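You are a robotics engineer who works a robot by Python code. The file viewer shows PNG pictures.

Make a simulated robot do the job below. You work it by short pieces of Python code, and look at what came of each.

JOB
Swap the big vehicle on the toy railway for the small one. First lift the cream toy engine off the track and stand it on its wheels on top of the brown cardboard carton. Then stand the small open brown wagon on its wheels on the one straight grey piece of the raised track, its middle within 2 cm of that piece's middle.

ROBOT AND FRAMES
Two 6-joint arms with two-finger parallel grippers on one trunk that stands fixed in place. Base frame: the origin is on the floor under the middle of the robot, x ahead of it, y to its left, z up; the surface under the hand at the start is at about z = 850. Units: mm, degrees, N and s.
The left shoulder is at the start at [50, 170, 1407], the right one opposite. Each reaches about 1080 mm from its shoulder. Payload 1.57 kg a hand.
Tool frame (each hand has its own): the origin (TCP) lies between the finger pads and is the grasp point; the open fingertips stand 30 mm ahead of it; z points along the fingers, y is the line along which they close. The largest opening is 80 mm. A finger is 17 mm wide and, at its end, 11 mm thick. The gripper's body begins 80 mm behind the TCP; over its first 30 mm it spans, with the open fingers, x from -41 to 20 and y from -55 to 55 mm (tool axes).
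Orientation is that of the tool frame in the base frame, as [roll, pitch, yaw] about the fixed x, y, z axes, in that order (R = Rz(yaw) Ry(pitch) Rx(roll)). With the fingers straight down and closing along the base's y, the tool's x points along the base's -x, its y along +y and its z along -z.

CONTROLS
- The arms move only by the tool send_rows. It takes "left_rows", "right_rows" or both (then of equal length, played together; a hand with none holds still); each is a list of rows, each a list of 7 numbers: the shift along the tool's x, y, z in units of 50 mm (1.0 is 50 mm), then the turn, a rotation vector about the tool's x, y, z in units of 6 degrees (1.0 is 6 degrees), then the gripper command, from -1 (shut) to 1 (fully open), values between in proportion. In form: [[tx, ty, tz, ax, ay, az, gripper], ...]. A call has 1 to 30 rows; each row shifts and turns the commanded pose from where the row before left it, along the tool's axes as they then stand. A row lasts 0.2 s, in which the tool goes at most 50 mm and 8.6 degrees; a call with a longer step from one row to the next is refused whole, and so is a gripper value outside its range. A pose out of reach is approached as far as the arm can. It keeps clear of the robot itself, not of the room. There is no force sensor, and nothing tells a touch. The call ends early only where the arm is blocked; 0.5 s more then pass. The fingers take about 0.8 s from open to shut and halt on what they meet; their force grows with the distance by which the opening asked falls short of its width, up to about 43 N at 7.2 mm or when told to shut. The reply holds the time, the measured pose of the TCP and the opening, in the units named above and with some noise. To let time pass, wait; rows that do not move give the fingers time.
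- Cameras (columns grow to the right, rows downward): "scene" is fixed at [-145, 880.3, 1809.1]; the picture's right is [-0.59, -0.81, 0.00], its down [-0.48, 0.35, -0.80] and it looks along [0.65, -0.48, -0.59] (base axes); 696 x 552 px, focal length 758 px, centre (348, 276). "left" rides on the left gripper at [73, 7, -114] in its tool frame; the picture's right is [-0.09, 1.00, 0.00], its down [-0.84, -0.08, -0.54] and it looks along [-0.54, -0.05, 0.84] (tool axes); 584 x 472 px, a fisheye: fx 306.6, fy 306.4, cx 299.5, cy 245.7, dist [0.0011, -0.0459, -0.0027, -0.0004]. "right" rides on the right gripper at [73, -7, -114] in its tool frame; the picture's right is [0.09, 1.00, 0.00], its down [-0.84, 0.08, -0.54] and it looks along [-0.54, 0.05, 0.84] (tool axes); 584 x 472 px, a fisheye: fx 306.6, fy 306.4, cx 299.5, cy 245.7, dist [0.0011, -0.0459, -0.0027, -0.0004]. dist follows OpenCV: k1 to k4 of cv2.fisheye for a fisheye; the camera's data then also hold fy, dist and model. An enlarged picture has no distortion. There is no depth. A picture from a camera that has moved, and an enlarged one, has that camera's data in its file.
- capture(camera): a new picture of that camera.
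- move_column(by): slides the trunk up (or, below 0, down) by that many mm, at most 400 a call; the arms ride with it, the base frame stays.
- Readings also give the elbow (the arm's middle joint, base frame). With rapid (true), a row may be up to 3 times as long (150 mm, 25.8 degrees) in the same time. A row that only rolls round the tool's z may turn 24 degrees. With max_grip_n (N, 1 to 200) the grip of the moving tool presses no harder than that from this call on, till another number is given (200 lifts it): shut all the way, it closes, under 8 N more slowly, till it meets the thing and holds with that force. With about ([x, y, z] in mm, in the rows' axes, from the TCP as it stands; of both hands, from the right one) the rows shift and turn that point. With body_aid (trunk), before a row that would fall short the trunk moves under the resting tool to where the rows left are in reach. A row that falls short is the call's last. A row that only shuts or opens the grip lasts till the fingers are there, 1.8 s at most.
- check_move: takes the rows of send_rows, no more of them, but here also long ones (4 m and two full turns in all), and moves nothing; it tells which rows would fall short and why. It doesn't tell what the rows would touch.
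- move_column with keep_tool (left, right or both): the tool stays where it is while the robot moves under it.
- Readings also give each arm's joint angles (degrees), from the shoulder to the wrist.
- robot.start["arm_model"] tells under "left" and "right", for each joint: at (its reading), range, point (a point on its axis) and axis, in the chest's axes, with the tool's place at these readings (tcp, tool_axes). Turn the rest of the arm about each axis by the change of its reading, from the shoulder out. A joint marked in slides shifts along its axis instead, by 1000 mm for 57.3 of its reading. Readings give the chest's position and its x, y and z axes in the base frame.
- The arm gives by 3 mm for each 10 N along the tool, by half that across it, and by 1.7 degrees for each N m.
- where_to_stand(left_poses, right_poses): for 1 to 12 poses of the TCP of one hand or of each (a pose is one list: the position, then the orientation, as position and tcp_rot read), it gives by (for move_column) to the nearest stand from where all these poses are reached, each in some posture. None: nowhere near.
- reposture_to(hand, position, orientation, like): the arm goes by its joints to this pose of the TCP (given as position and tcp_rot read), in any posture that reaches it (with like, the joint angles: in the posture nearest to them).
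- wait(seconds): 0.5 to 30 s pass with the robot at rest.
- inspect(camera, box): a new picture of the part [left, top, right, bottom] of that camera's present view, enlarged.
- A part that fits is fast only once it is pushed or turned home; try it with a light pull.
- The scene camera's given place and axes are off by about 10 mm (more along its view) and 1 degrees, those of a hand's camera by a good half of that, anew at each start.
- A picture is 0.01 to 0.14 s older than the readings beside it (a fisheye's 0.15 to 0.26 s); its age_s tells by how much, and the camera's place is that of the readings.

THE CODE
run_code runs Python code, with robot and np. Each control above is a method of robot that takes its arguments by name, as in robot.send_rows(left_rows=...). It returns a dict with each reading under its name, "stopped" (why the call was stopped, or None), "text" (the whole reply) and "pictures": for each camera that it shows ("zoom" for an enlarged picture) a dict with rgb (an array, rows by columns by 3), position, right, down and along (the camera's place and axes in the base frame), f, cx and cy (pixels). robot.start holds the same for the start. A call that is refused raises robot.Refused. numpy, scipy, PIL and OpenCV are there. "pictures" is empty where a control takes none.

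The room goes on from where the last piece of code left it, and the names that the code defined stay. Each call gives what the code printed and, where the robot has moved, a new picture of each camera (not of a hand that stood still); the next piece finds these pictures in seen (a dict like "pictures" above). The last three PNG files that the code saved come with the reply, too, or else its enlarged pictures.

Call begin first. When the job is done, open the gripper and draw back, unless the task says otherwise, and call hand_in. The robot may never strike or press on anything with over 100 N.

Request:
begin()

```text
The code runs in /workdir/runs/start0.
time_s: 0.0
left_position: [793.9, 170.4, 1186.2]
left_tcp_rot: [179.9, 0.1, 180.0]
left_gripper_width: 79.9
left_joint angles: [0.0, 0.0, 9.8, 9.8, 0.0, -89.8, 0.0]
left_elbow: [693.1, 168.7, 1405.6]
right_position: [746.3, -52.5, 1185.3]
right_tcp_rot: [179.9, -0.1, 179.9]
right_gripper_width: 80.0
right_joint angles: [-9.6, 0.0, 8.0, 9.5, 0.0, -90.0, 9.6]
right_elbow: [647.7, -69.6, 1407.9]
trunk travel left (down, up): [-912.0, 58.0]
chest position: [2.4, -0.2, 1405.7]
chest axes: [[1.0, 0.0, -0.0017], [0.0, 1.0, -0.0002], [0.0017, 0.0002, 1.0]]
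at 0 s; pictures: scene, right, left
```

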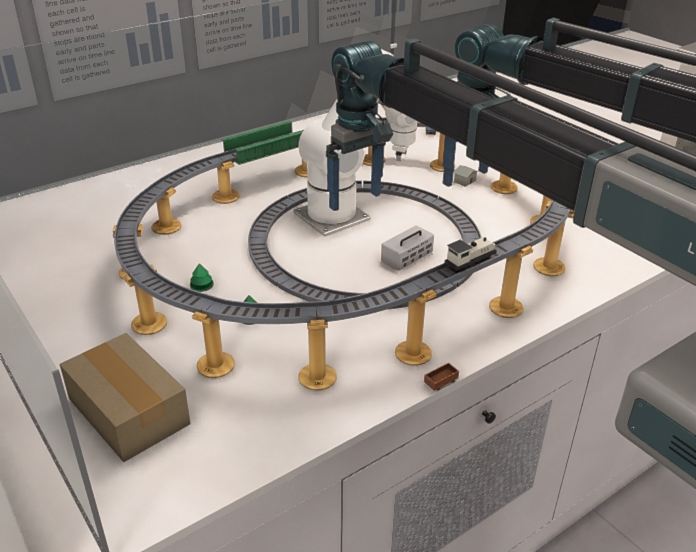

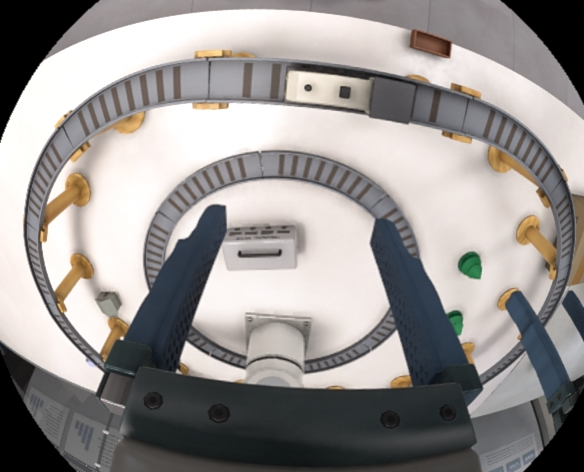

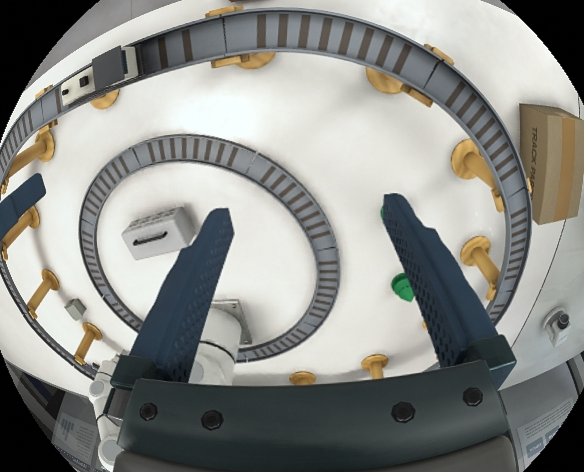

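```python
import json
print(robot.start.keys())
for k,v in robot.start['pictures'].items():
    print(k,{a:(b if a!='rgb' else b.shape) for a,b in v.items()})
print(robot.start['arm_model'])
r=robot.inspect(camera='scene',box=[400,210,540,320])
r=robot.inspect(camera='scene',box=[400,340,490,410])
r=robot.inspect(camera='scene',box=[40,310,220,470])
print(r['text'])
```

```text
dict_keys(['stopped', 'text', 'time_s', 'left_position', 'left_tcp_rot', 'left_gripper_width', 'left_joint angles', 'left_elbow', 'right_position', 'right_tcp_rot', 'right_gripper_width', 'right_joint angles', 'right_elbow', 'trunk travel left (down, up)', 'chest position', 'chest axes', 'pictures', 'arm_model'])
scene {'position': array([-145. ,  880.3, 1809.1]), 'right': array([-0.5905, -0.8071,  0.    ]), 'down': array([-0.4791,  0.3505, -0.8047]), 'along': array([ 0.6495, -0.4752, -0.5937]), 'f': 758.3, 'cx': 348.0, 'cy': 276.0, 'age_s': 0.099, 'rgb': (552, 696, 3)}
right {'position': array([ 674. ,  -58.8, 1298.7]), 'right': array([-0.0922,  0.9958, -0.0011]), 'down': array([0.8375, 0.078 , 0.5409]), 'along': array([ 0.5387,  0.049 , -0.841 ]), 'f': 306.6, 'cx': 299.5, 'cy': 245.7, 'fy': 306.4, 'dist': array([ 0.0011, -0.0459, -0.0027, -0.0004]), 'model': 'fisheye', 'age_s': 0.223, 'rgb': (472, 584, 3)}
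left {'position': array([ 720.1,  176.7, 1299. ]), 'right': array([9.180e-02, 9.958e-01, 9.000e-04]), 'down': array([ 0.8361, -0.0776,  0.543 ]), 'along': array([ 0.5407, -0.0491, -0.8397]), 'f': 306.6, 'cx': 299.5, 'cy': 245.7, 'fy': 306.4, 'dist': array([ 0.0011, -0.0459, -0.0027, -0.0004]), 'model': 'fisheye', 'age_s': 0.186, 'rgb': (472, 584, 3)}
{'left': {'at': [-0.01, 0.0, 9.77, 9.77, -0.04, -89.81, 0.04], 'range': [[-107.0, 107.0], [0.0, 0.0], [0.0, 14.0], [0.0, 14.0], [-164.0, 164.0], [-115.0, 115.0], [-172.0, 172.0]], 'point': [[47.8, 169.8, -109.2], [47.6, 169.7, 0.8], [498.1, 169.7, 1.6], [688.7, 169.6, 1.9], [688.7, 169.6, 1.9], [788.7, 169.6, 2.1], [789.0, 169.7, -62.9]], 'axis': [[-0.0017, -0.0002, 1.0], [0.0, 0.0, 0.0], [1.0, -0.0002, 0.0017], [1.0, -0.0002, 0.0017], [-1.0, 0.0002, -0.0017], [-0.0002, -1.0, -0.001], [-0.0051, -0.0009, 1.0]], 'slides': [False, False, True, True, False, False, False], 'tcp': [789.8, 169.8, -217.9], 'tool_axes': [[-1.0, -0.0005, -0.0051], [-0.0005, 1.0, 0.0009], [0.0051, 0.0009, -1.0]]}, 'right': {'at': [-9.61, 0.01, 7.97, 9.48, -0.01, -89.96, 9.61], 'range': [[-107.0, 107.0], [0.0, 0.0], [0.0, 14.0], [0.0, 14.0], [-164.0, 164.0], [-115.0, 115.0], [-172.0, 172.0]], 'point': [[47.8, -170.2, -109.2], [47.6, -170.3, 0.8], [460.8, -100.3, 1.5], [643.6, -69.4, 1.8], [643.6, -69.4, 1.8], [742.2, -52.7, 2.0], [742.3, -52.7, -63.0]], 'axis': [[0.0017, 0.0002, -1.0], [0.0, 0.0, 0.0], [0.986, 0.1669, 0.0017], [0.986, 0.1669, 0.0017], [0.986, 0.1669, 0.0017], [0.1669, -0.986, 0.0003], [0.0024, 0.0001, -1.0]], 'slides': [False, False, True, True, False, False, False], 'tcp': [742.7, -52.7, -218.0], 'tool_axes': [[-1.0, 0.0, -0.0024], [0.0, 1.0, 0.0001], [0.0024, 0.0001, -1.0]]}}
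3.45 times; it has an f, cx and cy of its own
at 0 s; pictures: 002_zoom.png, 003_zoom.png, 004_zoom.png
```

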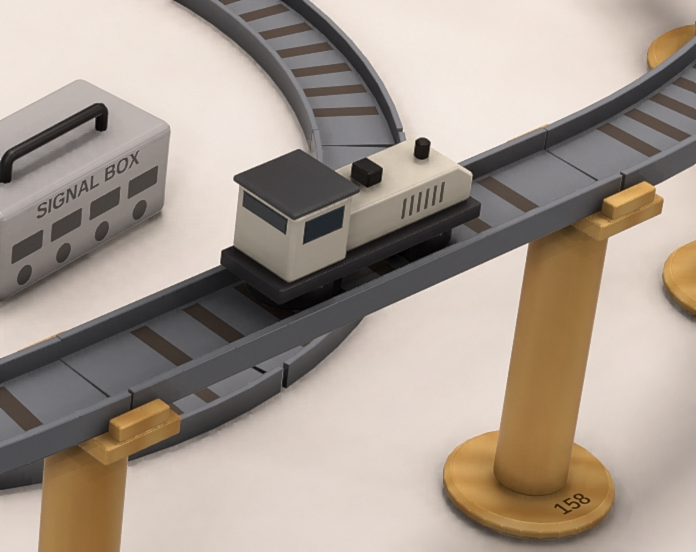

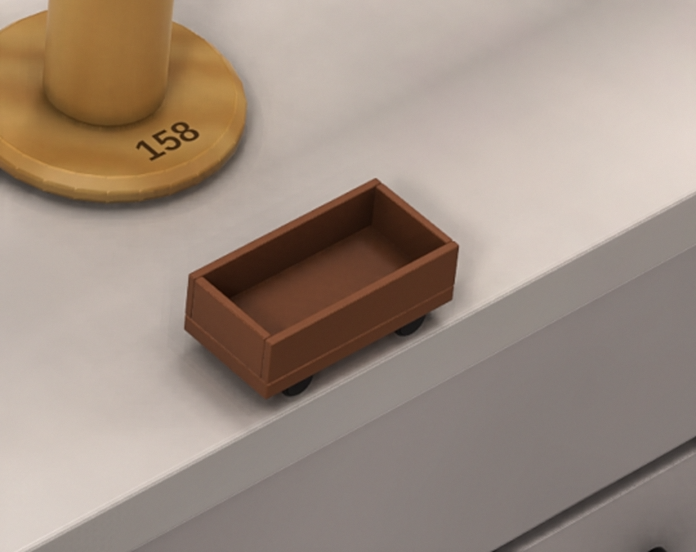

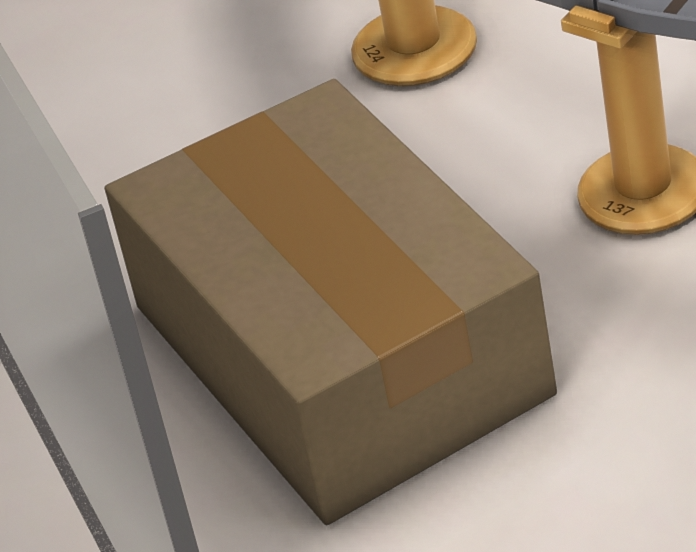

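```python
import cv2
from PIL import Image, ImageDraw
from scipy.spatial.transform import Rotation as Rot
np.set_printoptions(precision=1,suppress=True)
def axes(p): return np.array([p['right'],p['down'],p['along']],float).T
def ray(p,u,v):
    if p.get('model')=='fisheye':
        x=(u-p['cx'])/p['f']; y=(v-p['cy'])/p['fy']; rd=np.hypot(x,y); k=p['dist']; th=rd
        for _ in range(30):
            f=th*(1+k[0]*th**2+k[1]*th**4+k[2]*th**6+k[3]*th**8)-rd
            df=1+3*k[0]*th**2+5*k[1]*th**4+7*k[2]*th**6+9*k[3]*th**8
            th-=f/df
        d=np.array([np.sin(th)*x/max(rd,1e-9),np.sin(th)*y/max(rd,1e-9),np.cos(th)])
    else:
        d=np.array([(u-p['cx'])/p['f'],(v-p['cy'])/p['f'],1.])
    d=axes(p)@d
    return np.array(p['position'],float),d/np.linalg.norm(d)
def proj(p,X):
    c=axes(p).T@(np.array(X,float)-p['position'])
    if p.get('model')=='fisheye':
        r=np.hypot(c[0],c[1]); th=np.arctan2(r,c[2]); k=p['dist']
        rd=th*(1+k[0]*th**2+k[1]*th**4+k[2]*th**6+k[3]*th**8)
        return np.array([p['cx']+p['f']*rd*c[0]/r,p['cy']+p['fy']*rd*c[1]/r])
    return np.array([p['cx']+p['f']*c[0]/c[2],p['cy']+p['f']*c[1]/c[2]])
def onz(p,u,v,z):
    o,d=ray(p,u,v); return o+d*(z-o[2])/d[2]
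def tri(*obs):
    A=np.zeros((3,3));b=np.zeros(3);rs=[]
    for p,u,v in obs:
        o,d=ray(p,u,v);M=np.eye(3)-np.outer(d,d);A+=M;b+=M@o;rs.append((o,M))
    X=np.linalg.solve(A,b)
    return X,np.array([np.linalg.norm(M@(X-o)) for o,M in rs])
S0=robot.start['pictures']
s,l,r_=S0['scene'],S0['left'],S0['right']
print('chimney',tri((s,485,240),(l,66,92),(r_,309,87)))
print('dome',tri((s,474,243),(l,85,81),(r_,345,92)))
print('roof',tri((s,460,246),(l,109,68),(r_,392,100)))
print('wagon',tri((s,441.5,373),(r_,431,42)))
for uv in [(62,364),(126,333),(185,389),(117,426)]: print('carton top @930',onz(s,*uv,930))
for uv in [(124,460),(190,423)]: print('carton bottom',onz(s,*uv,850))
for uv in [(413,352),(506,307),(317,376),(215,363)]: print('pillar',onz(s,*uv,855))
for uv in [(160,540),(440,392),(640,284)]: print('edge',onz(s,*uv,850))
print('glass base',onz(s,104,548,850))
z=robot.inspect(camera='right',box=[180,10,500,170]); print({a:b for a,b in z['pictures']['zoom'].items() if a!='rgb'})
z=robot.inspect(camera='left',box=[470,70,584,250])
z=robot.inspect(camera='scene',box=[0,0,348,552])
```

```text
chimney (array([ 679.9,  -54.6, 1016.7]), array([17.2, 20.1,  9.4]))
dome (array([ 679.9,  -23.2, 1019.9]), array([15. , 17.7, 10.1]))
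roof (array([ 679.2,   16.2, 1029. ]), array([14.4, 16.7, 11.2]))
wagon (array([583.4, 134.7, 827.2]), array([2.2, 2.2]))
carton top @930 [899.8 713.8 930. ]
carton top @930 [911.7 594.7 930. ]
carton top @930 [723.5 573.  930. ]
carton top @930 [712.8 693.5 930. ]
carton bottom [715.3 695.8 850. ]
carton bottom [724.5 574.4 850. ]
pillar [634.4 159.8 855. ]
pillar [626.8 -77.5 855. ]
pillar [687.3 340.4 855. ]
pillar [825.9 472.2 855. ]
edge [545.5 712.3 850. ]
edge [530.1 185.2 850. ]
edge [ 519.2 -365.6  850. ]
glass base [580.7 782.7 850. ]
{'position': array([ 674. ,  -58.8, 1298.7]), 'right': array([-0.1,  1. , -0. ]), 'down': array([0.8, 0.1, 0.5]), 'along': array([ 0.5,  0. , -0.8]), 'f': 329.4, 'cx': 182.9, 'cy': 569.4, 'age_s': 0.223}
at 0 s; pictures: 005_zoom.png, 006_zoom.png, 007_zoom.png
```

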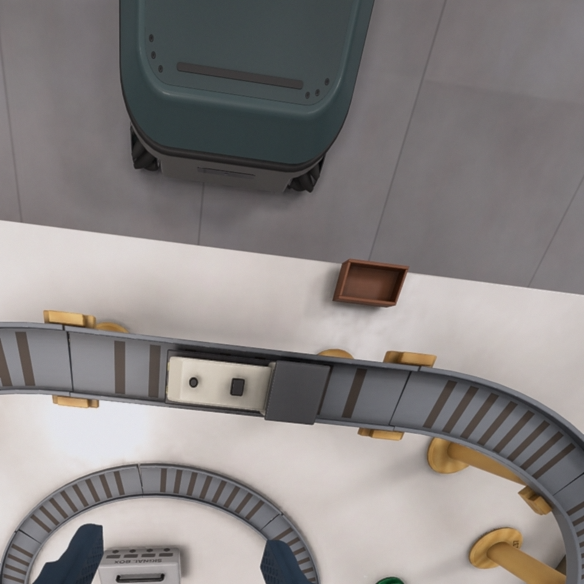

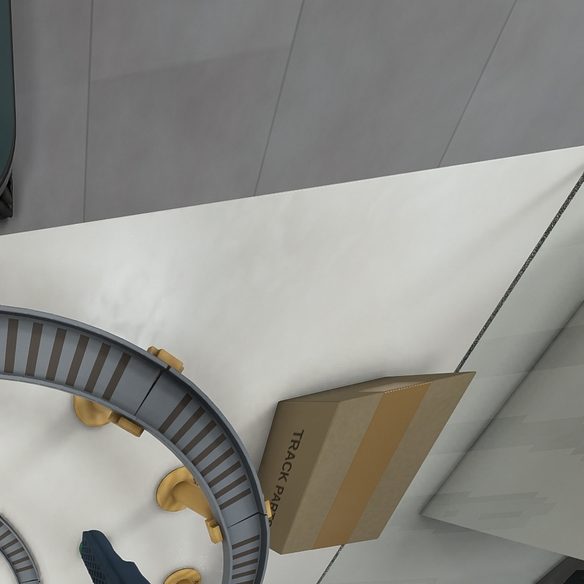

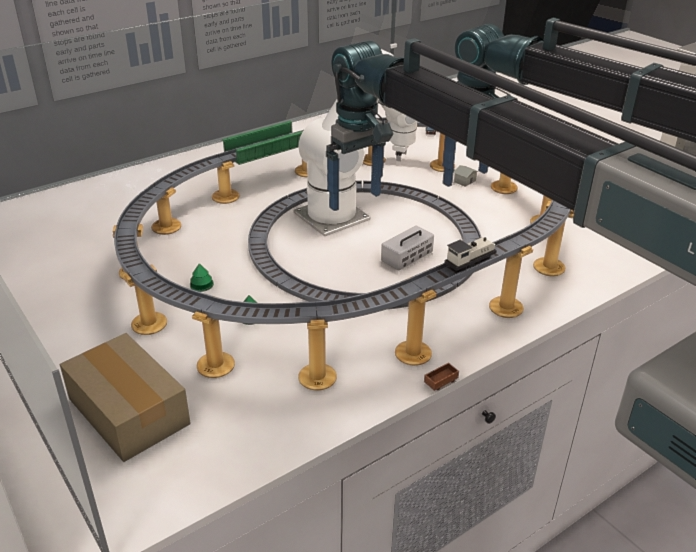

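```python
state=dict(robot.start)
def upd(r):
    global state
    for k,v in r.items():
        if k not in('pictures',): state[k]=v
    return r
def pose(h):
    return np.array(state[h+'_position'],float),Rot.from_euler('xyz',state[h+'_tcp_rot'],degrees=True)
def down(yaw=0,pitch=0):
    # fingers down; yaw about base z; pitch>0 tilts fingers to point forward
    return Rot.from_euler('z',yaw,degrees=True)*Rot.from_euler('y',-pitch,degrees=True)*Rot.from_euler('xyz',[180,0,180],degrees=True)
def mkrows(p0,R0,p1,R1,g,step=30,astep=6,n=None):
    p1=np.array(p1,float); rv=(R0.inv()*R1).as_rotvec()
    if n is None: n=int(max(1,np.ceil(np.linalg.norm(p1-p0)/step),np.ceil(np.degrees(np.linalg.norm(rv))/astep)))
    rows=[]
    for i in range(n):
        Ri=R0*Rot.from_rotvec(rv*i/n)
        t=Ri.inv().apply((p1-p0)/n)/50
        rows.append([*map(float,t),*map(float,np.degrees(rv)/n/6),float(g)])
    return rows
grip={'left':1.,'right':1.}
def show():
    for h in('left','right'): print(h,state[h+'_position'],state[h+'_tcp_rot'],state[h+'_gripper_width'],state[h+'_joint angles'])
    print('chest',state['chest position'],'t',state['time_s'],'stopped',state['stopped'])
def go(h,p,R=None,step=30,astep=6,check=False,**kw):
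    p0,R0=pose(h)
    if R is None:R=R0
    rows=mkrows(p0,R0,p,R,grip[h],step,astep)
    if check: return robot.check_move(**{h+'_rows':rows})
    for i in range(0,len(rows),30):
        r=upd(robot.send_rows(**{h+'_rows':rows[i:i+30]},**kw))
        if r['stopped']: print('STOPPED',r['stopped']);break
    return r
print(go('left',[793,170,1160],check=True)['text'])
print(go('left',[793,170,1100],check=True)['text'])
print(go('left',[810,644,1186],check=True)['text'])
print(go('right',[400,-450,1185],down(-40),check=True)['text'])
print(robot.where_to_stand(left_poses=[[810,644,960,180,0,180]])['text'])
print(robot.where_to_stand(left_poses=[[560,130,880,180,0,180]])['text'])
```

```text
left hand would fall short: row 1 (row 1: the arm can't take that pose from this posture; short by 26.0 mm and 0.0 degrees; no clear posture reaches the last pose from here; with body_aid the robot looks for a place from which the rows are in reach)
left hand would fall short: row 1, 2, 3 (row 1: the arm can't take that pose from this posture; short by 28.0 mm and 0.0 degrees; no clear posture reaches the last pose from here; with body_aid the robot looks for a place from which the rows are in reach)
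left hand would fall short: row 15, 16 (row 15: joint 2, 3 at its end (1 is at the shoulder); short by 5.0 mm and 0.0 degrees; no clear posture reaches the last pose from here; with body_aid the robot looks for a place from which the rows are in reach)
right hand would fall short: row 16 (row 16: the arm can't take that pose from this posture; short by 10.0 mm and 1.0 degrees; another posture of the arm reaches the last pose; with body_aid the robot looks for a place from which the rows are in reach)
by: None
by: None
at 0 s; pictures: scene
```

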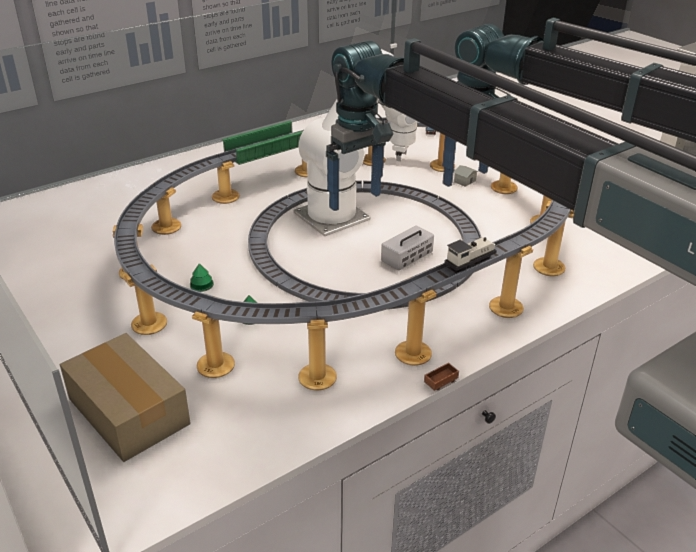

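```python
for z in (886.2,880,900,1036.2): print(z,robot.where_to_stand(left_poses=[[560,130,z,180,0,180]])['text'])
views={}
def snap(name,h='left'):
    robot.wait(seconds=0.5)
    r=robot.capture(camera=h); p=r['pictures'][h]; upd(r)
    p=dict(p); p['tcp']=pose(h) if h!='scene' else None; views[name]=p
    Image.fromarray(p['rgb']).save(f'{name}.png')
    return p
go('right',[660,-150,1185.5],down(0)); snap('r1','right')
go('right',[470,-330,1185.5],down(-20)); snap('r2','right')
go('left',[680,20,1186],down(0)); snap('l1')
show()
```

```text
886.2 by: -300.0
880 by: None
900 by: None
1036.2 by: None
left [681.8, 19.3, 1185.3] [179.8, 0.1, 180.0] 79.9 [-13.5, 0.0, 7.1, 7.1, -0.2, -89.9, 13.6]
right [645.2, -164.1, 1185.4] [-179.9, 0.0, 178.8] 80.0 [-0.6, 0.0, 4.8, 6.2, -0.1, -89.9, 2.0]
chest [1.4, -0.5, 1406.4] t 5.6 stopped None
at 6 s; pictures: scene, right, left, r1.png, r2.png, l1.png
```

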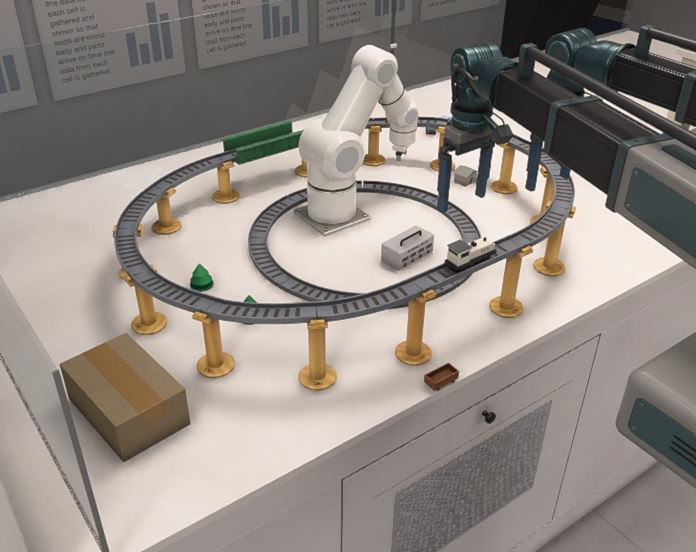

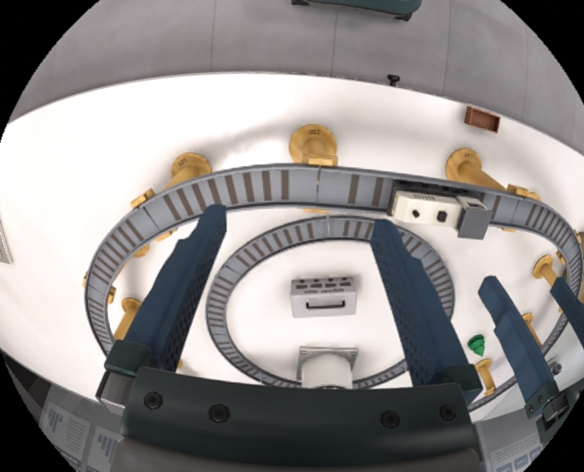

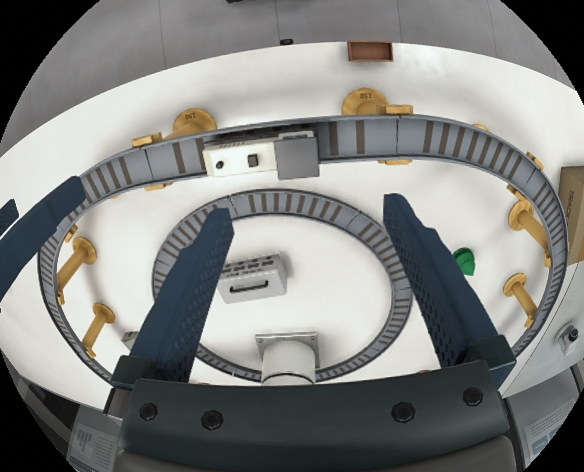

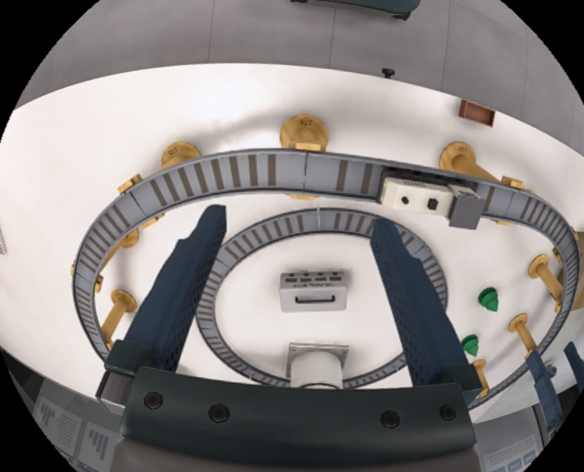

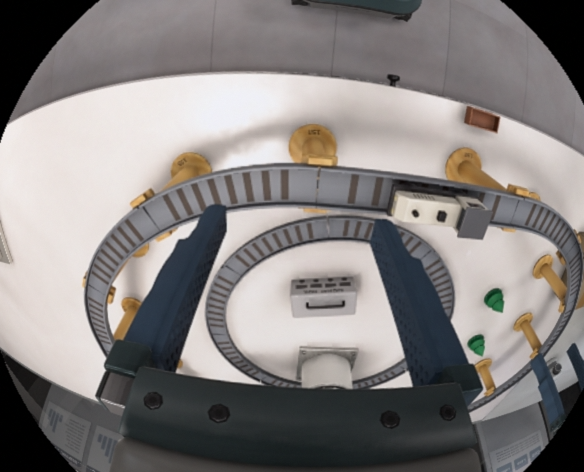

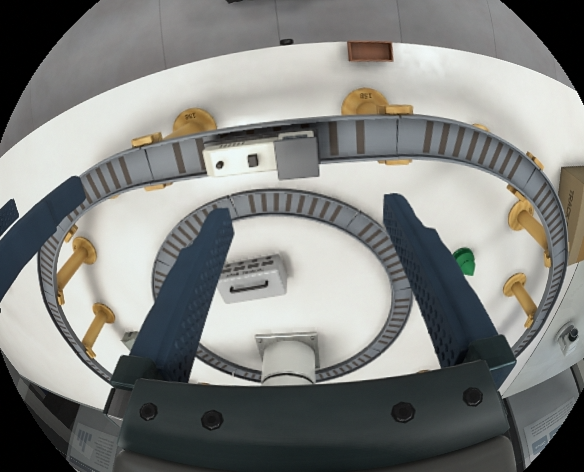

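```python
p0,_=pose('right')
print(go('right',[470,-330,p0[2]],down(-20),check=True)['text'])
r=go('right',[470,-330,p0[2]],down(-20)); print(r['text'])
```

```text
every row is in reach
time_s: 8.3
left_position: [681.7, 18.9, 1185.5]
left_tcp_rot: [179.8, 0.0, 180.0]
left_gripper_width: 79.9
left_joint angles: [-13.5, 0.0, 7.1, 7.1, 0.0, -89.9, 13.5]
left_elbow: [583.1, 40.6, 1407.3]
right_position: [469.1, -328.8, 1185.6]
right_tcp_rot: [179.7, 0.1, 159.8]
right_gripper_width: 80.0
right_joint angles: [20.9, 0.0, 0.6, 2.0, 0.3, -89.8, -0.8]
right_elbow: [375.1, -292.3, 1407.4]
right joints allow a turn about the tool's z of: [170.0, -170.0]
trunk travel left (down, up): [-912.0, 58.0]
chest position: [0.9, -0.9, 1406.4]
chest axes: [[1.0, 0.0001, -0.0011], [-0.0001, 1.0, 0.0005], [0.0011, -0.0005, 1.0]]
at 8 s; pictures: scene, right
```

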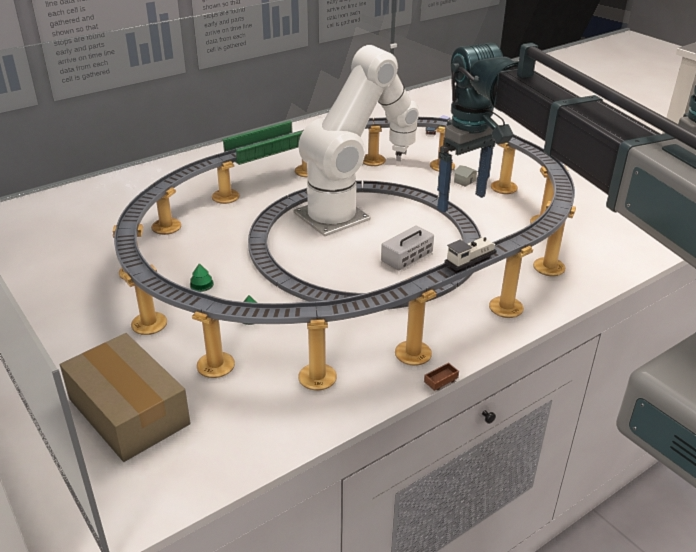

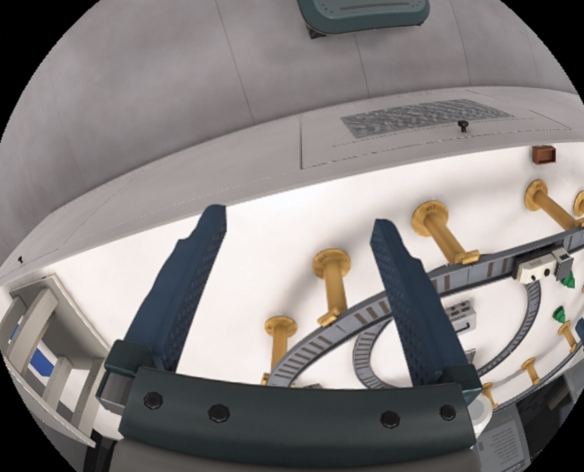

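```python
def gz(h,xy,R=None,**kw):
    for k in range(3):
        p0,_=pose(h)
        r=go(h,[xy[0],xy[1],p0[2]],R,**kw)
        p1,_=pose(h)
        if r['stopped'] or np.linalg.norm(p1[:2]-np.array(xy))<3: break
        print('retry',r['text'][:300])
    return r
gz('right',[400,-420],down(-35))
def zoomat(name,X,half,h='left'):
    p=robot.capture(camera=h)['pictures'][h]
    u,v=proj(p,X)
    W,H=p['rgb'].shape[1],p['rgb'].shape[0]
    box=[int(max(0,u-half)),int(max(0,v-half)),int(min(W,u+half)),int(min(H,v+half))]
    z=dict(robot.inspect(camera=h,box=box)['pictures']['zoom']); z['tcp']=pose(h) if h!='scene' else None
    views[name]=z; Image.fromarray(z['rgb']).save(f'{name}.png'); return z
for name,xy,yaw in [('a',[640,20],0),('b',[600,130],0),('c',[620,130],-40),('d',[620,-40],35),('e',[540,60],0),('f',[720,100],25)]:
    gz('left',xy,down(yaw)); snap(name); zoomat(name+'E',[650,0,1040],90); zoomat(name+'W',[560,130,870],55)
show()
def mont(names,fn,cols=3):
    ims=[views[n]['rgb'] for n in names]; H=max(i.shape[0] for i in ims); W=max(i.shape[1] for i in ims)
    M=np.zeros((H*((len(ims)+cols-1)//cols),W*cols,3),np.uint8)
    for k,i in enumerate(ims): M[k//cols*H:k//cols*H+i.shape[0],k%cols*W:k%cols*W+i.shape[1]]=i
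    Image.fromarray(M).save(fn); print(fn,W,H)
mont(list('abcdef'),'m1.png');mont([n+'E' for n in 'abcdef'],'m2.png');mont([n+'W' for n in 'abcdef'],'m3.png')
```

```text
retry time_s: 9.5
left_position: [682.5, 18.1, 1185.0]
left_tcp_rot: [179.8, 0.0, 180.0]
left_gripper_width: 79.9
left_joint angles: [-13.5, 0.0, 7.1, 7.1, 0.0, -89.9, 13.5]
left_elbow: [583.1, 40.6, 1407.3]
right_position: [402.2, -422.6, 1184.9]
right_tcp_rot: [-179.8, -0.1, 144.8]
right_gripper_width: 
retry time_s: 12.9
left_position: [597.2, 132.2, 1185.2]
left_tcp_rot: [-179.7, 0.0, -180.0]
left_gripper_width: 79.9
left_joint angles: [-3.8, 0.0, 4.2, 4.2, 0.3, -89.9, 3.9]
left_elbow: [497.4, 140.5, 1407.5]
right_position: [399.0, -419.0, 1185.6]
right_tcp_rot: [179.8, 0.0, 145.3]
right_gripper_width:
retry time_s: 21.8
left_position: [585.9, 6.0, 1186.0]
left_tcp_rot: [-179.5, 0.1, -160.2]
left_gripper_width: 79.9
left_joint angles: [-17.0, 0.0, 4.5, 4.5, 0.2, -89.5, 36.8]
left_elbow: [485.9, 32.8, 1408.2]
left hand out of reach, approached as far as the arm can: row 3 (row 3: the arm can't take that 
retry time_s: 25.5
left_position: [667.4, 87.0, 1186.1]
left_tcp_rot: [179.6, 0.1, -162.3]
left_gripper_width: 79.9
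left_joint angles: [-7.7, 0.0, 6.4, 6.4, -0.2, -90.0, 25.5]
left_elbow: [566.6, 102.9, 1407.6]
left hand out of reach, approached as far as the arm can: row 6 (row 6: the arm can't take that
left [722.5, 99.0, 1185.9] [-179.9, -0.5, -154.7] 79.9 [-5.8, 0.0, 7.9, 7.9, 0.3, -90.3, 31.2]
right [399.3, -418.8, 1185.6] [179.8, 0.0, 145.3] 80.0 [35.6, 0.0, 0.1, 1.5, 0.1, -90.0, -1.0]
chest [2.0, -1.1, 1405.6] t 26.4 stopped None
m1.png 584 472
m2.png 584 584
m3.png 584 584
at 27 s; pictures: scene, right, left, m1.png, m2.png, m3.png
```

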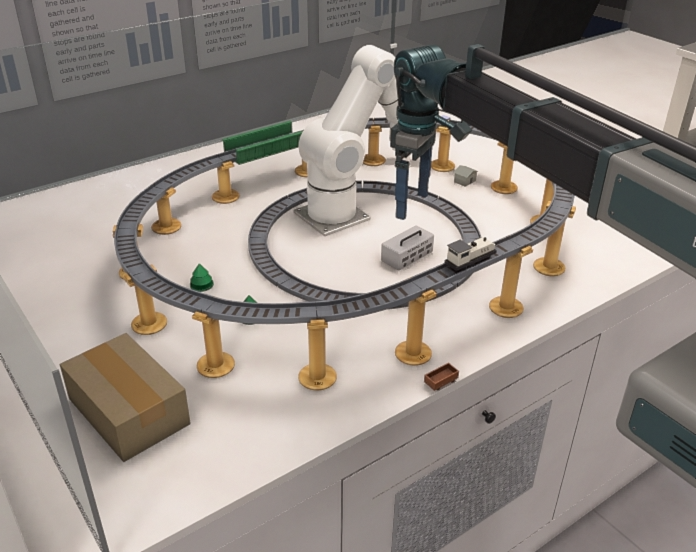

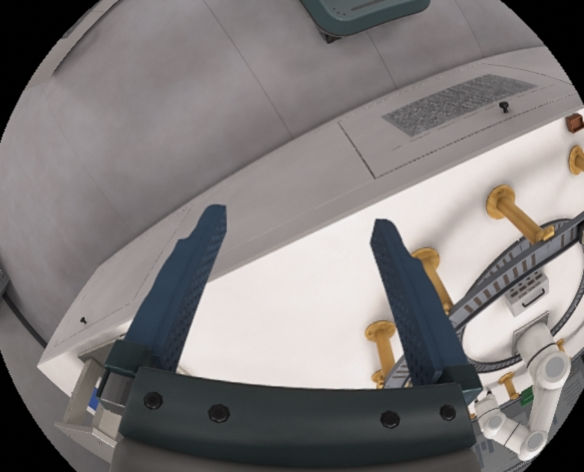

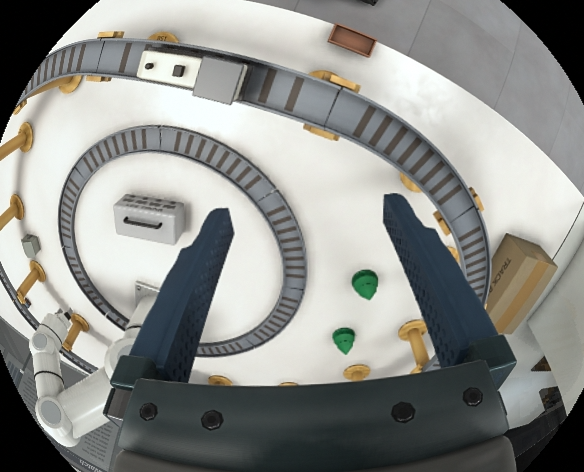

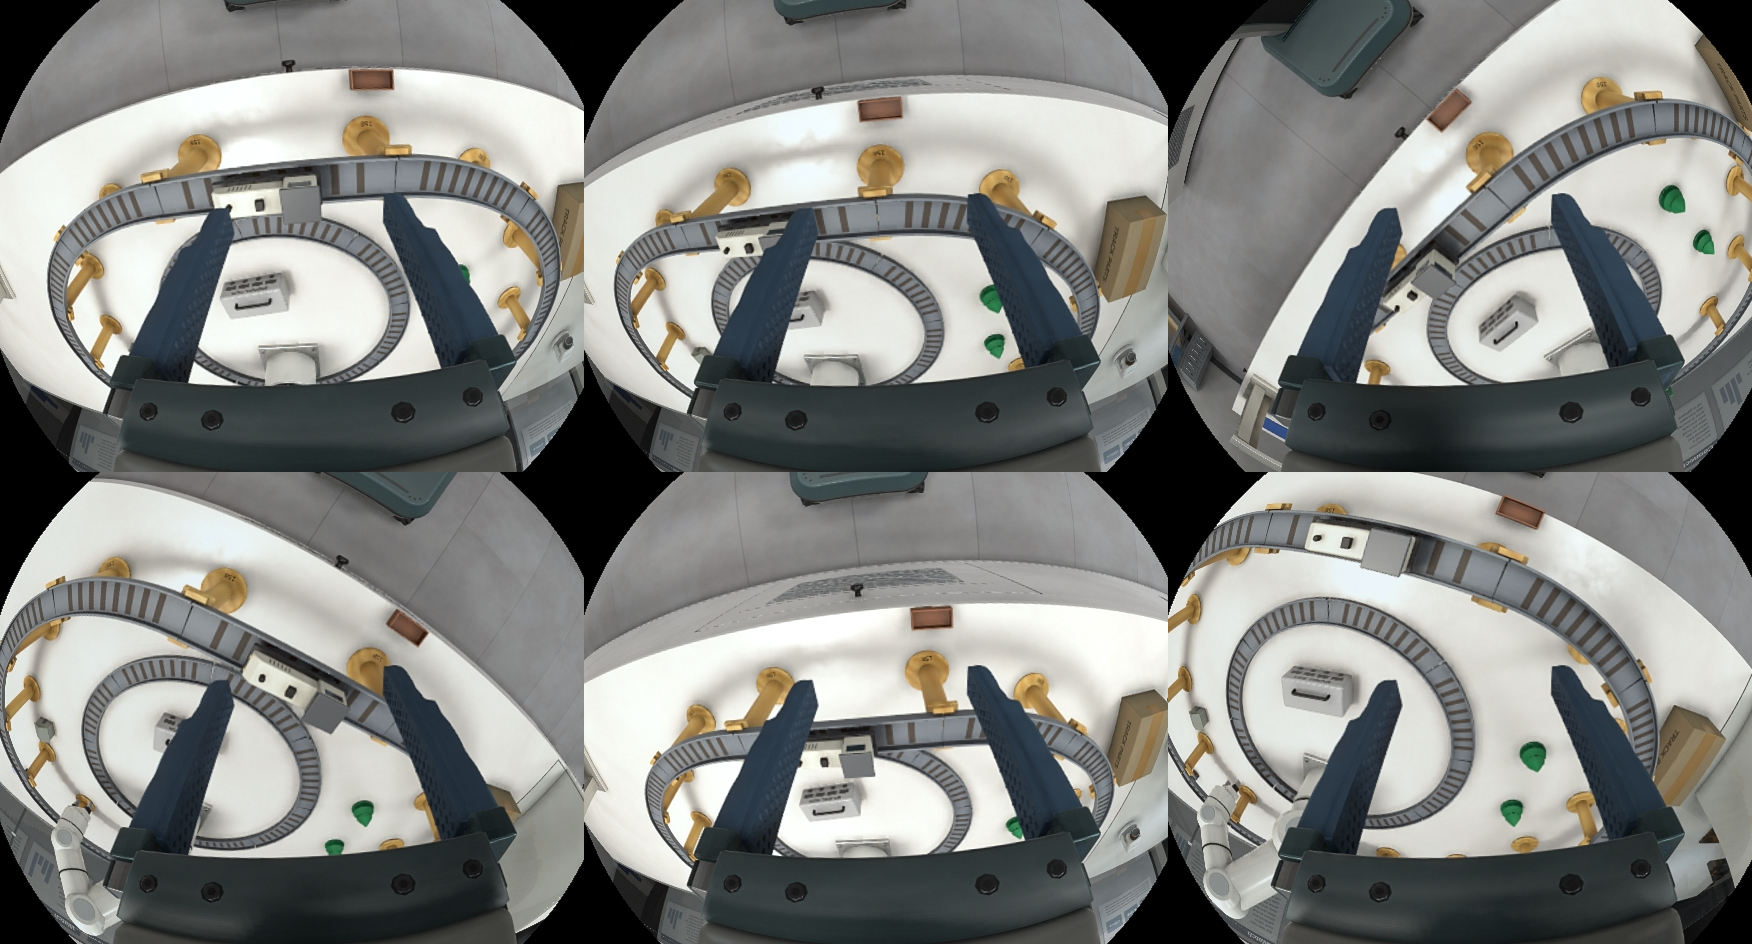

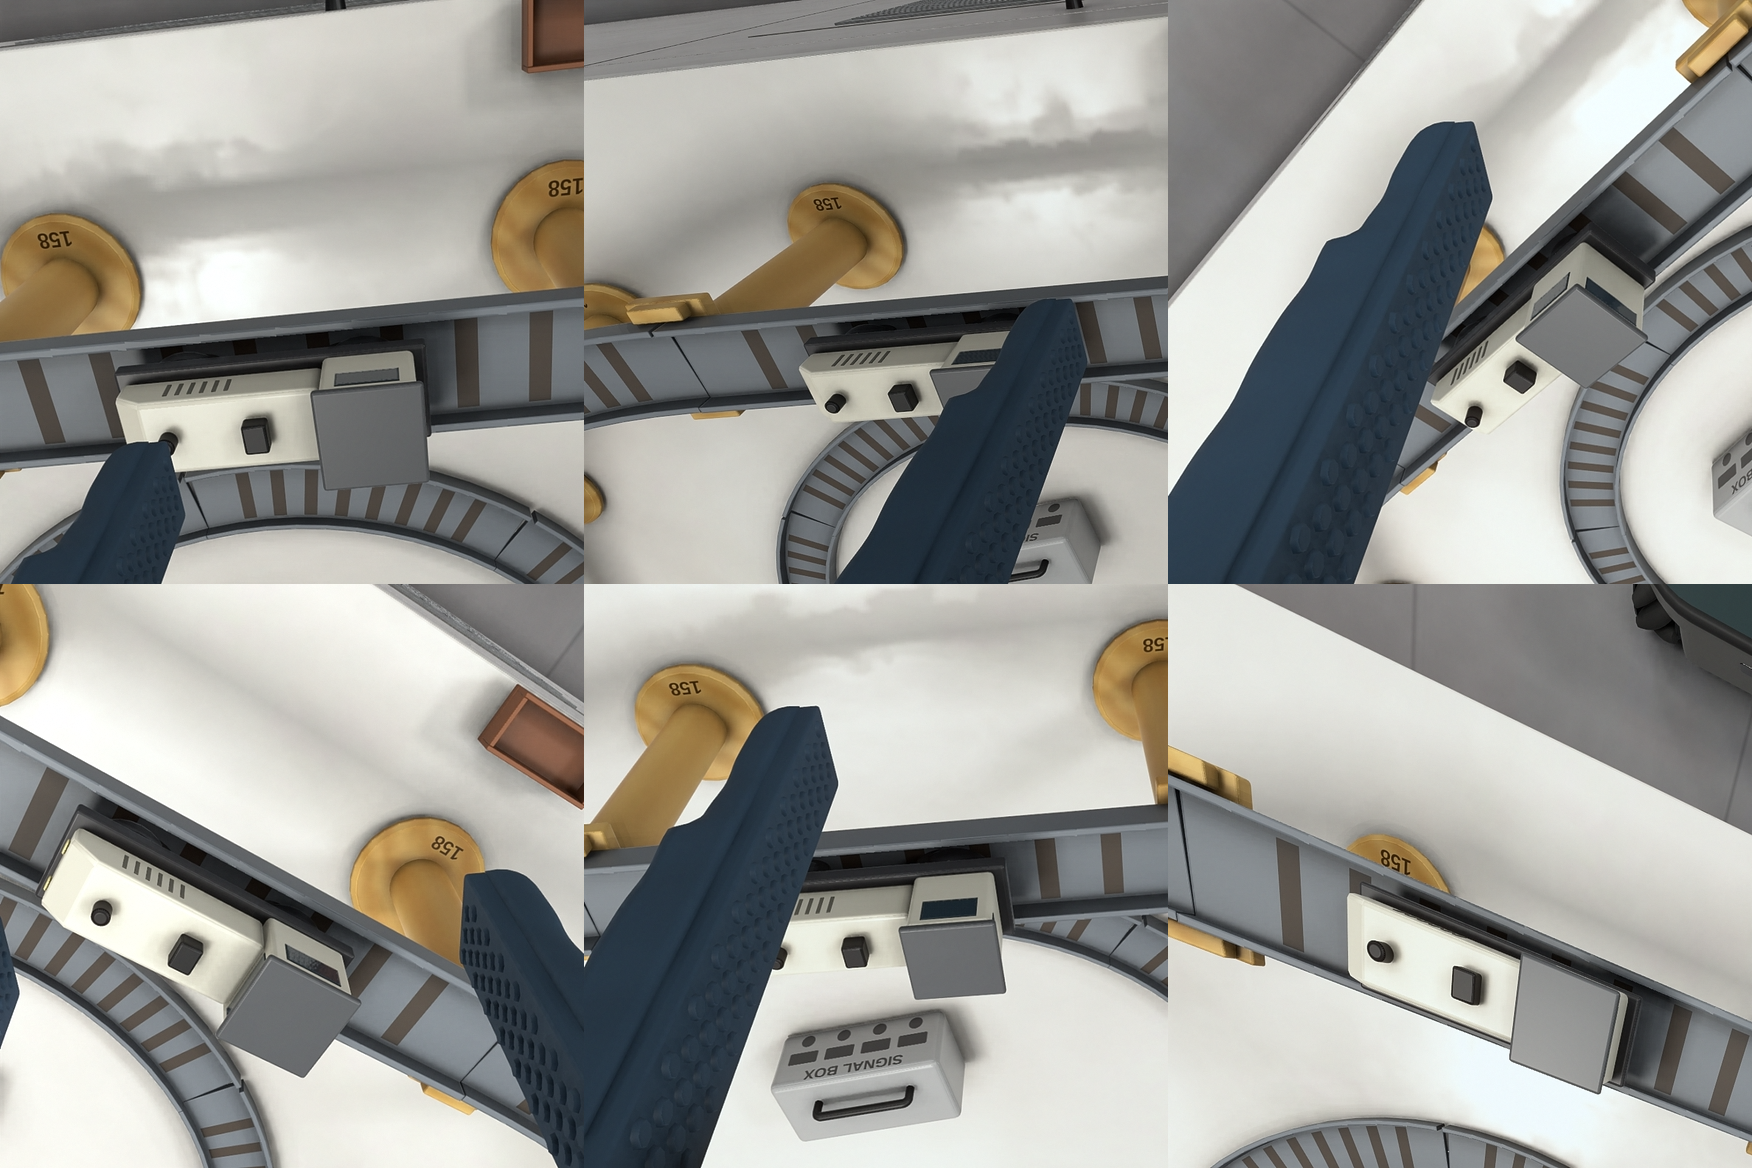

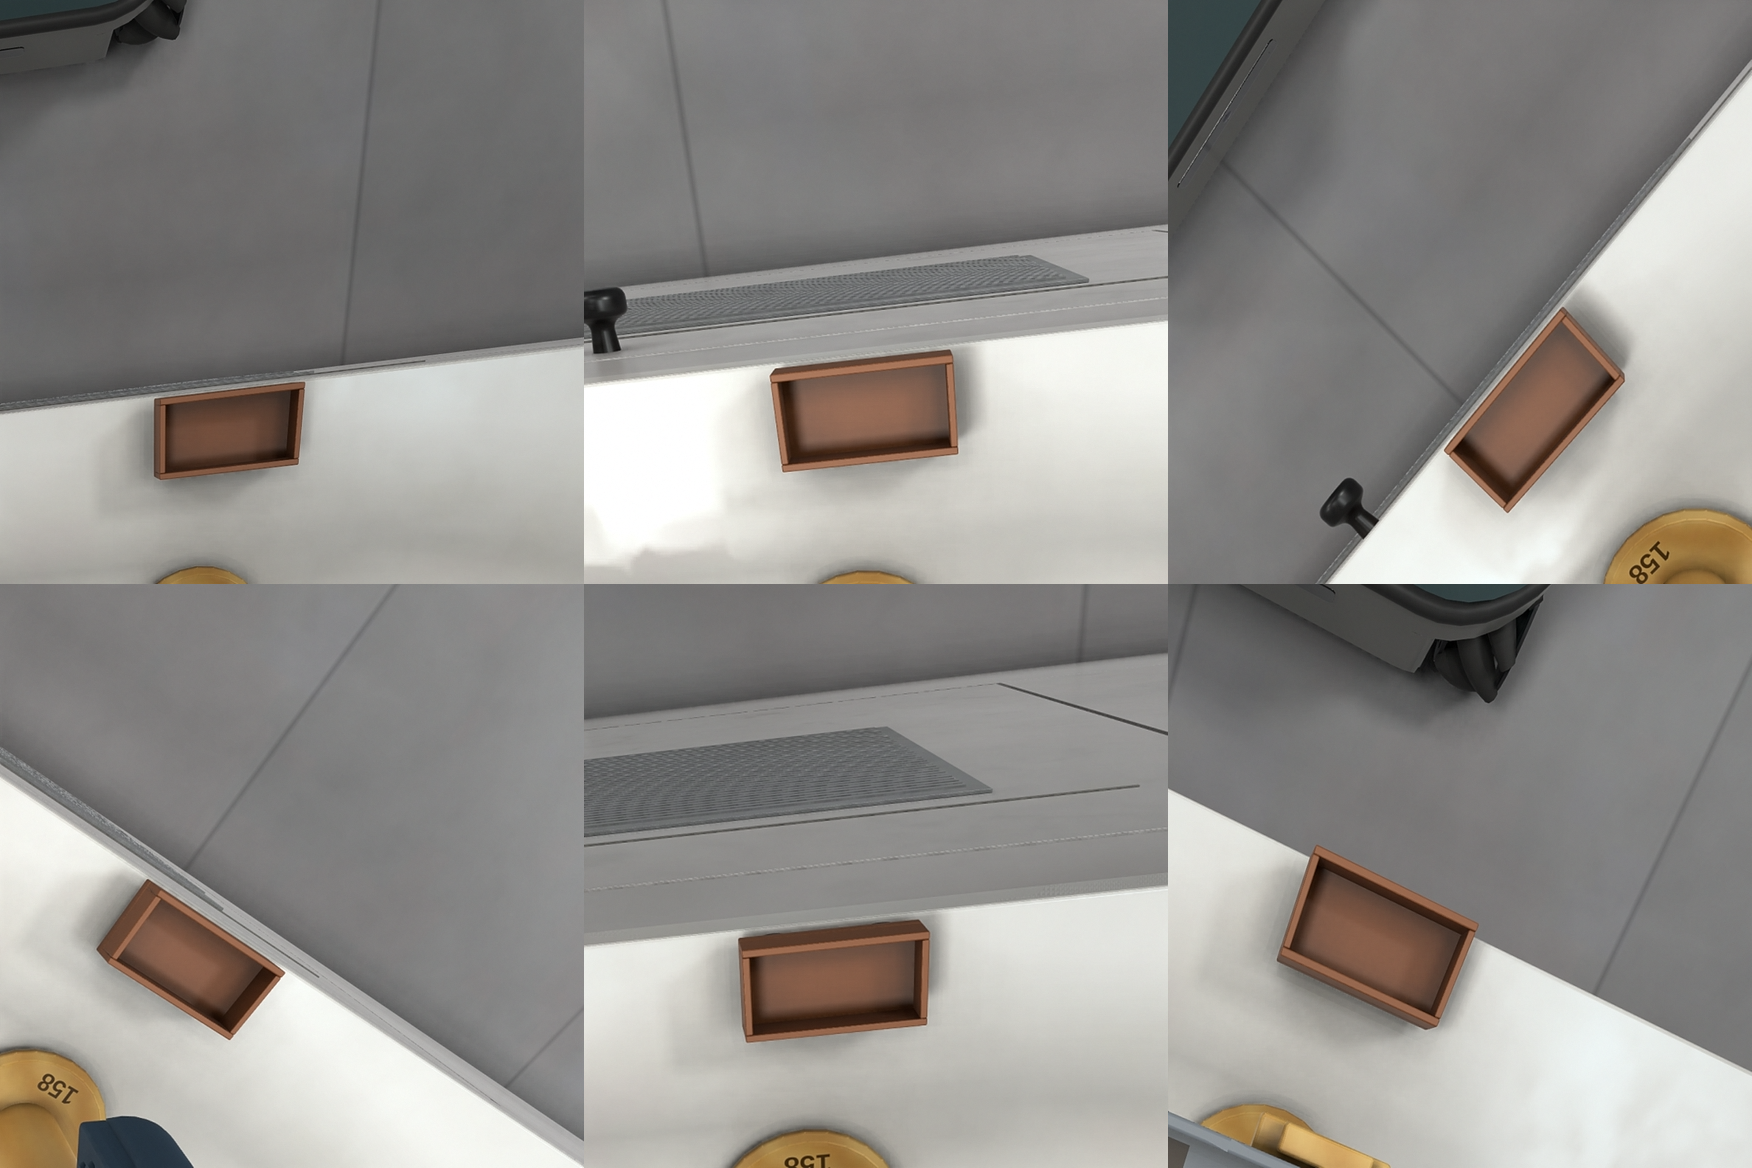

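```python
LW=220.0
def wc(p,R): return p-LW*R.apply([0,0,1])
def gw_rows(h,xy,R1,step=25,astep=5):
    p0,R0=pose(h); w0=wc(p0,R0)
    d=R1.apply([0,0,LW]); w1=np.array([xy[0]-d[0],xy[1]-d[1],w0[2]])
    rv=(R0.inv()*R1).as_rotvec(); a=np.degrees(np.linalg.norm(rv))
    n=int(max(1,np.ceil(np.linalg.norm(w1-w0)/step),np.ceil(a/astep)))
    P=[(w0+(w1-w0)*i/n+(R0*Rot.from_rotvec(rv*i/n)).apply([0,0,LW]),R0*Rot.from_rotvec(rv*i/n)) for i in range(n+1)]
    rows=[]
    for (pa,Ra),(pb,Rb) in zip(P[:-1],P[1:]): rows+=mkrows(pa,Ra,pb,Rb,grip[h],n=1)
    return rows
def gw(h,xy,R1,tol=1.5,tries=4,step=25,astep=5,**kw):
    for k in range(tries):
        rows=gw_rows(h,xy,R1,step,astep)
        r=upd(robot.send_rows(**{h+'_rows':rows[:30]},**kw))
        if r['stopped']: print('STOPPED',r['stopped']); break
        if 'out of reach' in r['text']: print([l for l in r['text'].split('\n') if 'out of reach' in l])
        r=upd(robot.wait(seconds=0.5))
        p,R=pose(h)
        if np.linalg.norm(p[:2]-np.array(xy))<tol and np.degrees((R.inv()*R1).magnitude())<0.6: break
    return r
RX=lambda a:Rot.from_euler('x',a,degrees=True)
for name,xy,R in [('g',[600,60],down(0,-25)),('h',[640,60],RX(22)*down(0)),('i',[640,20],RX(-22)*down(0)),('j',[690,20],down(0,15))]:
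    gw('left',xy,R,tol=5); snap(name); zoomat(name+'E',[650,0,1040],90); zoomat(name+'W',[560,130,870],55); print(pose('left')[0])
gw('left',[640,20],down(0))
show()
mont([n+'E' for n in 'ghij'],'m2.png',2);mont([n+'W' for n in 'ghij'],'m3.png',2);mont(list('ghij'),'m1.png',2)
```

```text
[ 596.4   61.  1205.9]
[ 641.7   61.6 1201.1]
[ 637.6   19.5 1201.7]
[ 692.4   19.9 1193.1]
left [639.1, 19.5, 1184.4] [180.0, -0.2, 179.9] 79.9 [-14.3, 0.0, 5.9, 5.9, 0.0, -90.1, 14.2]
right [399.1, -419.0, 1185.6] [179.8, 0.0, 145.3] 80.0 [35.6, 0.0, 0.1, 1.5, 0.1, -90.0, -1.0]
chest [1.7, -1.2, 1405.6] t 40.3 stopped None
m2.png 584 584
m3.png 584 584
m1.png 584 472
at 40 s; pictures: scene, left, m2.png, m3.png, m1.png
```

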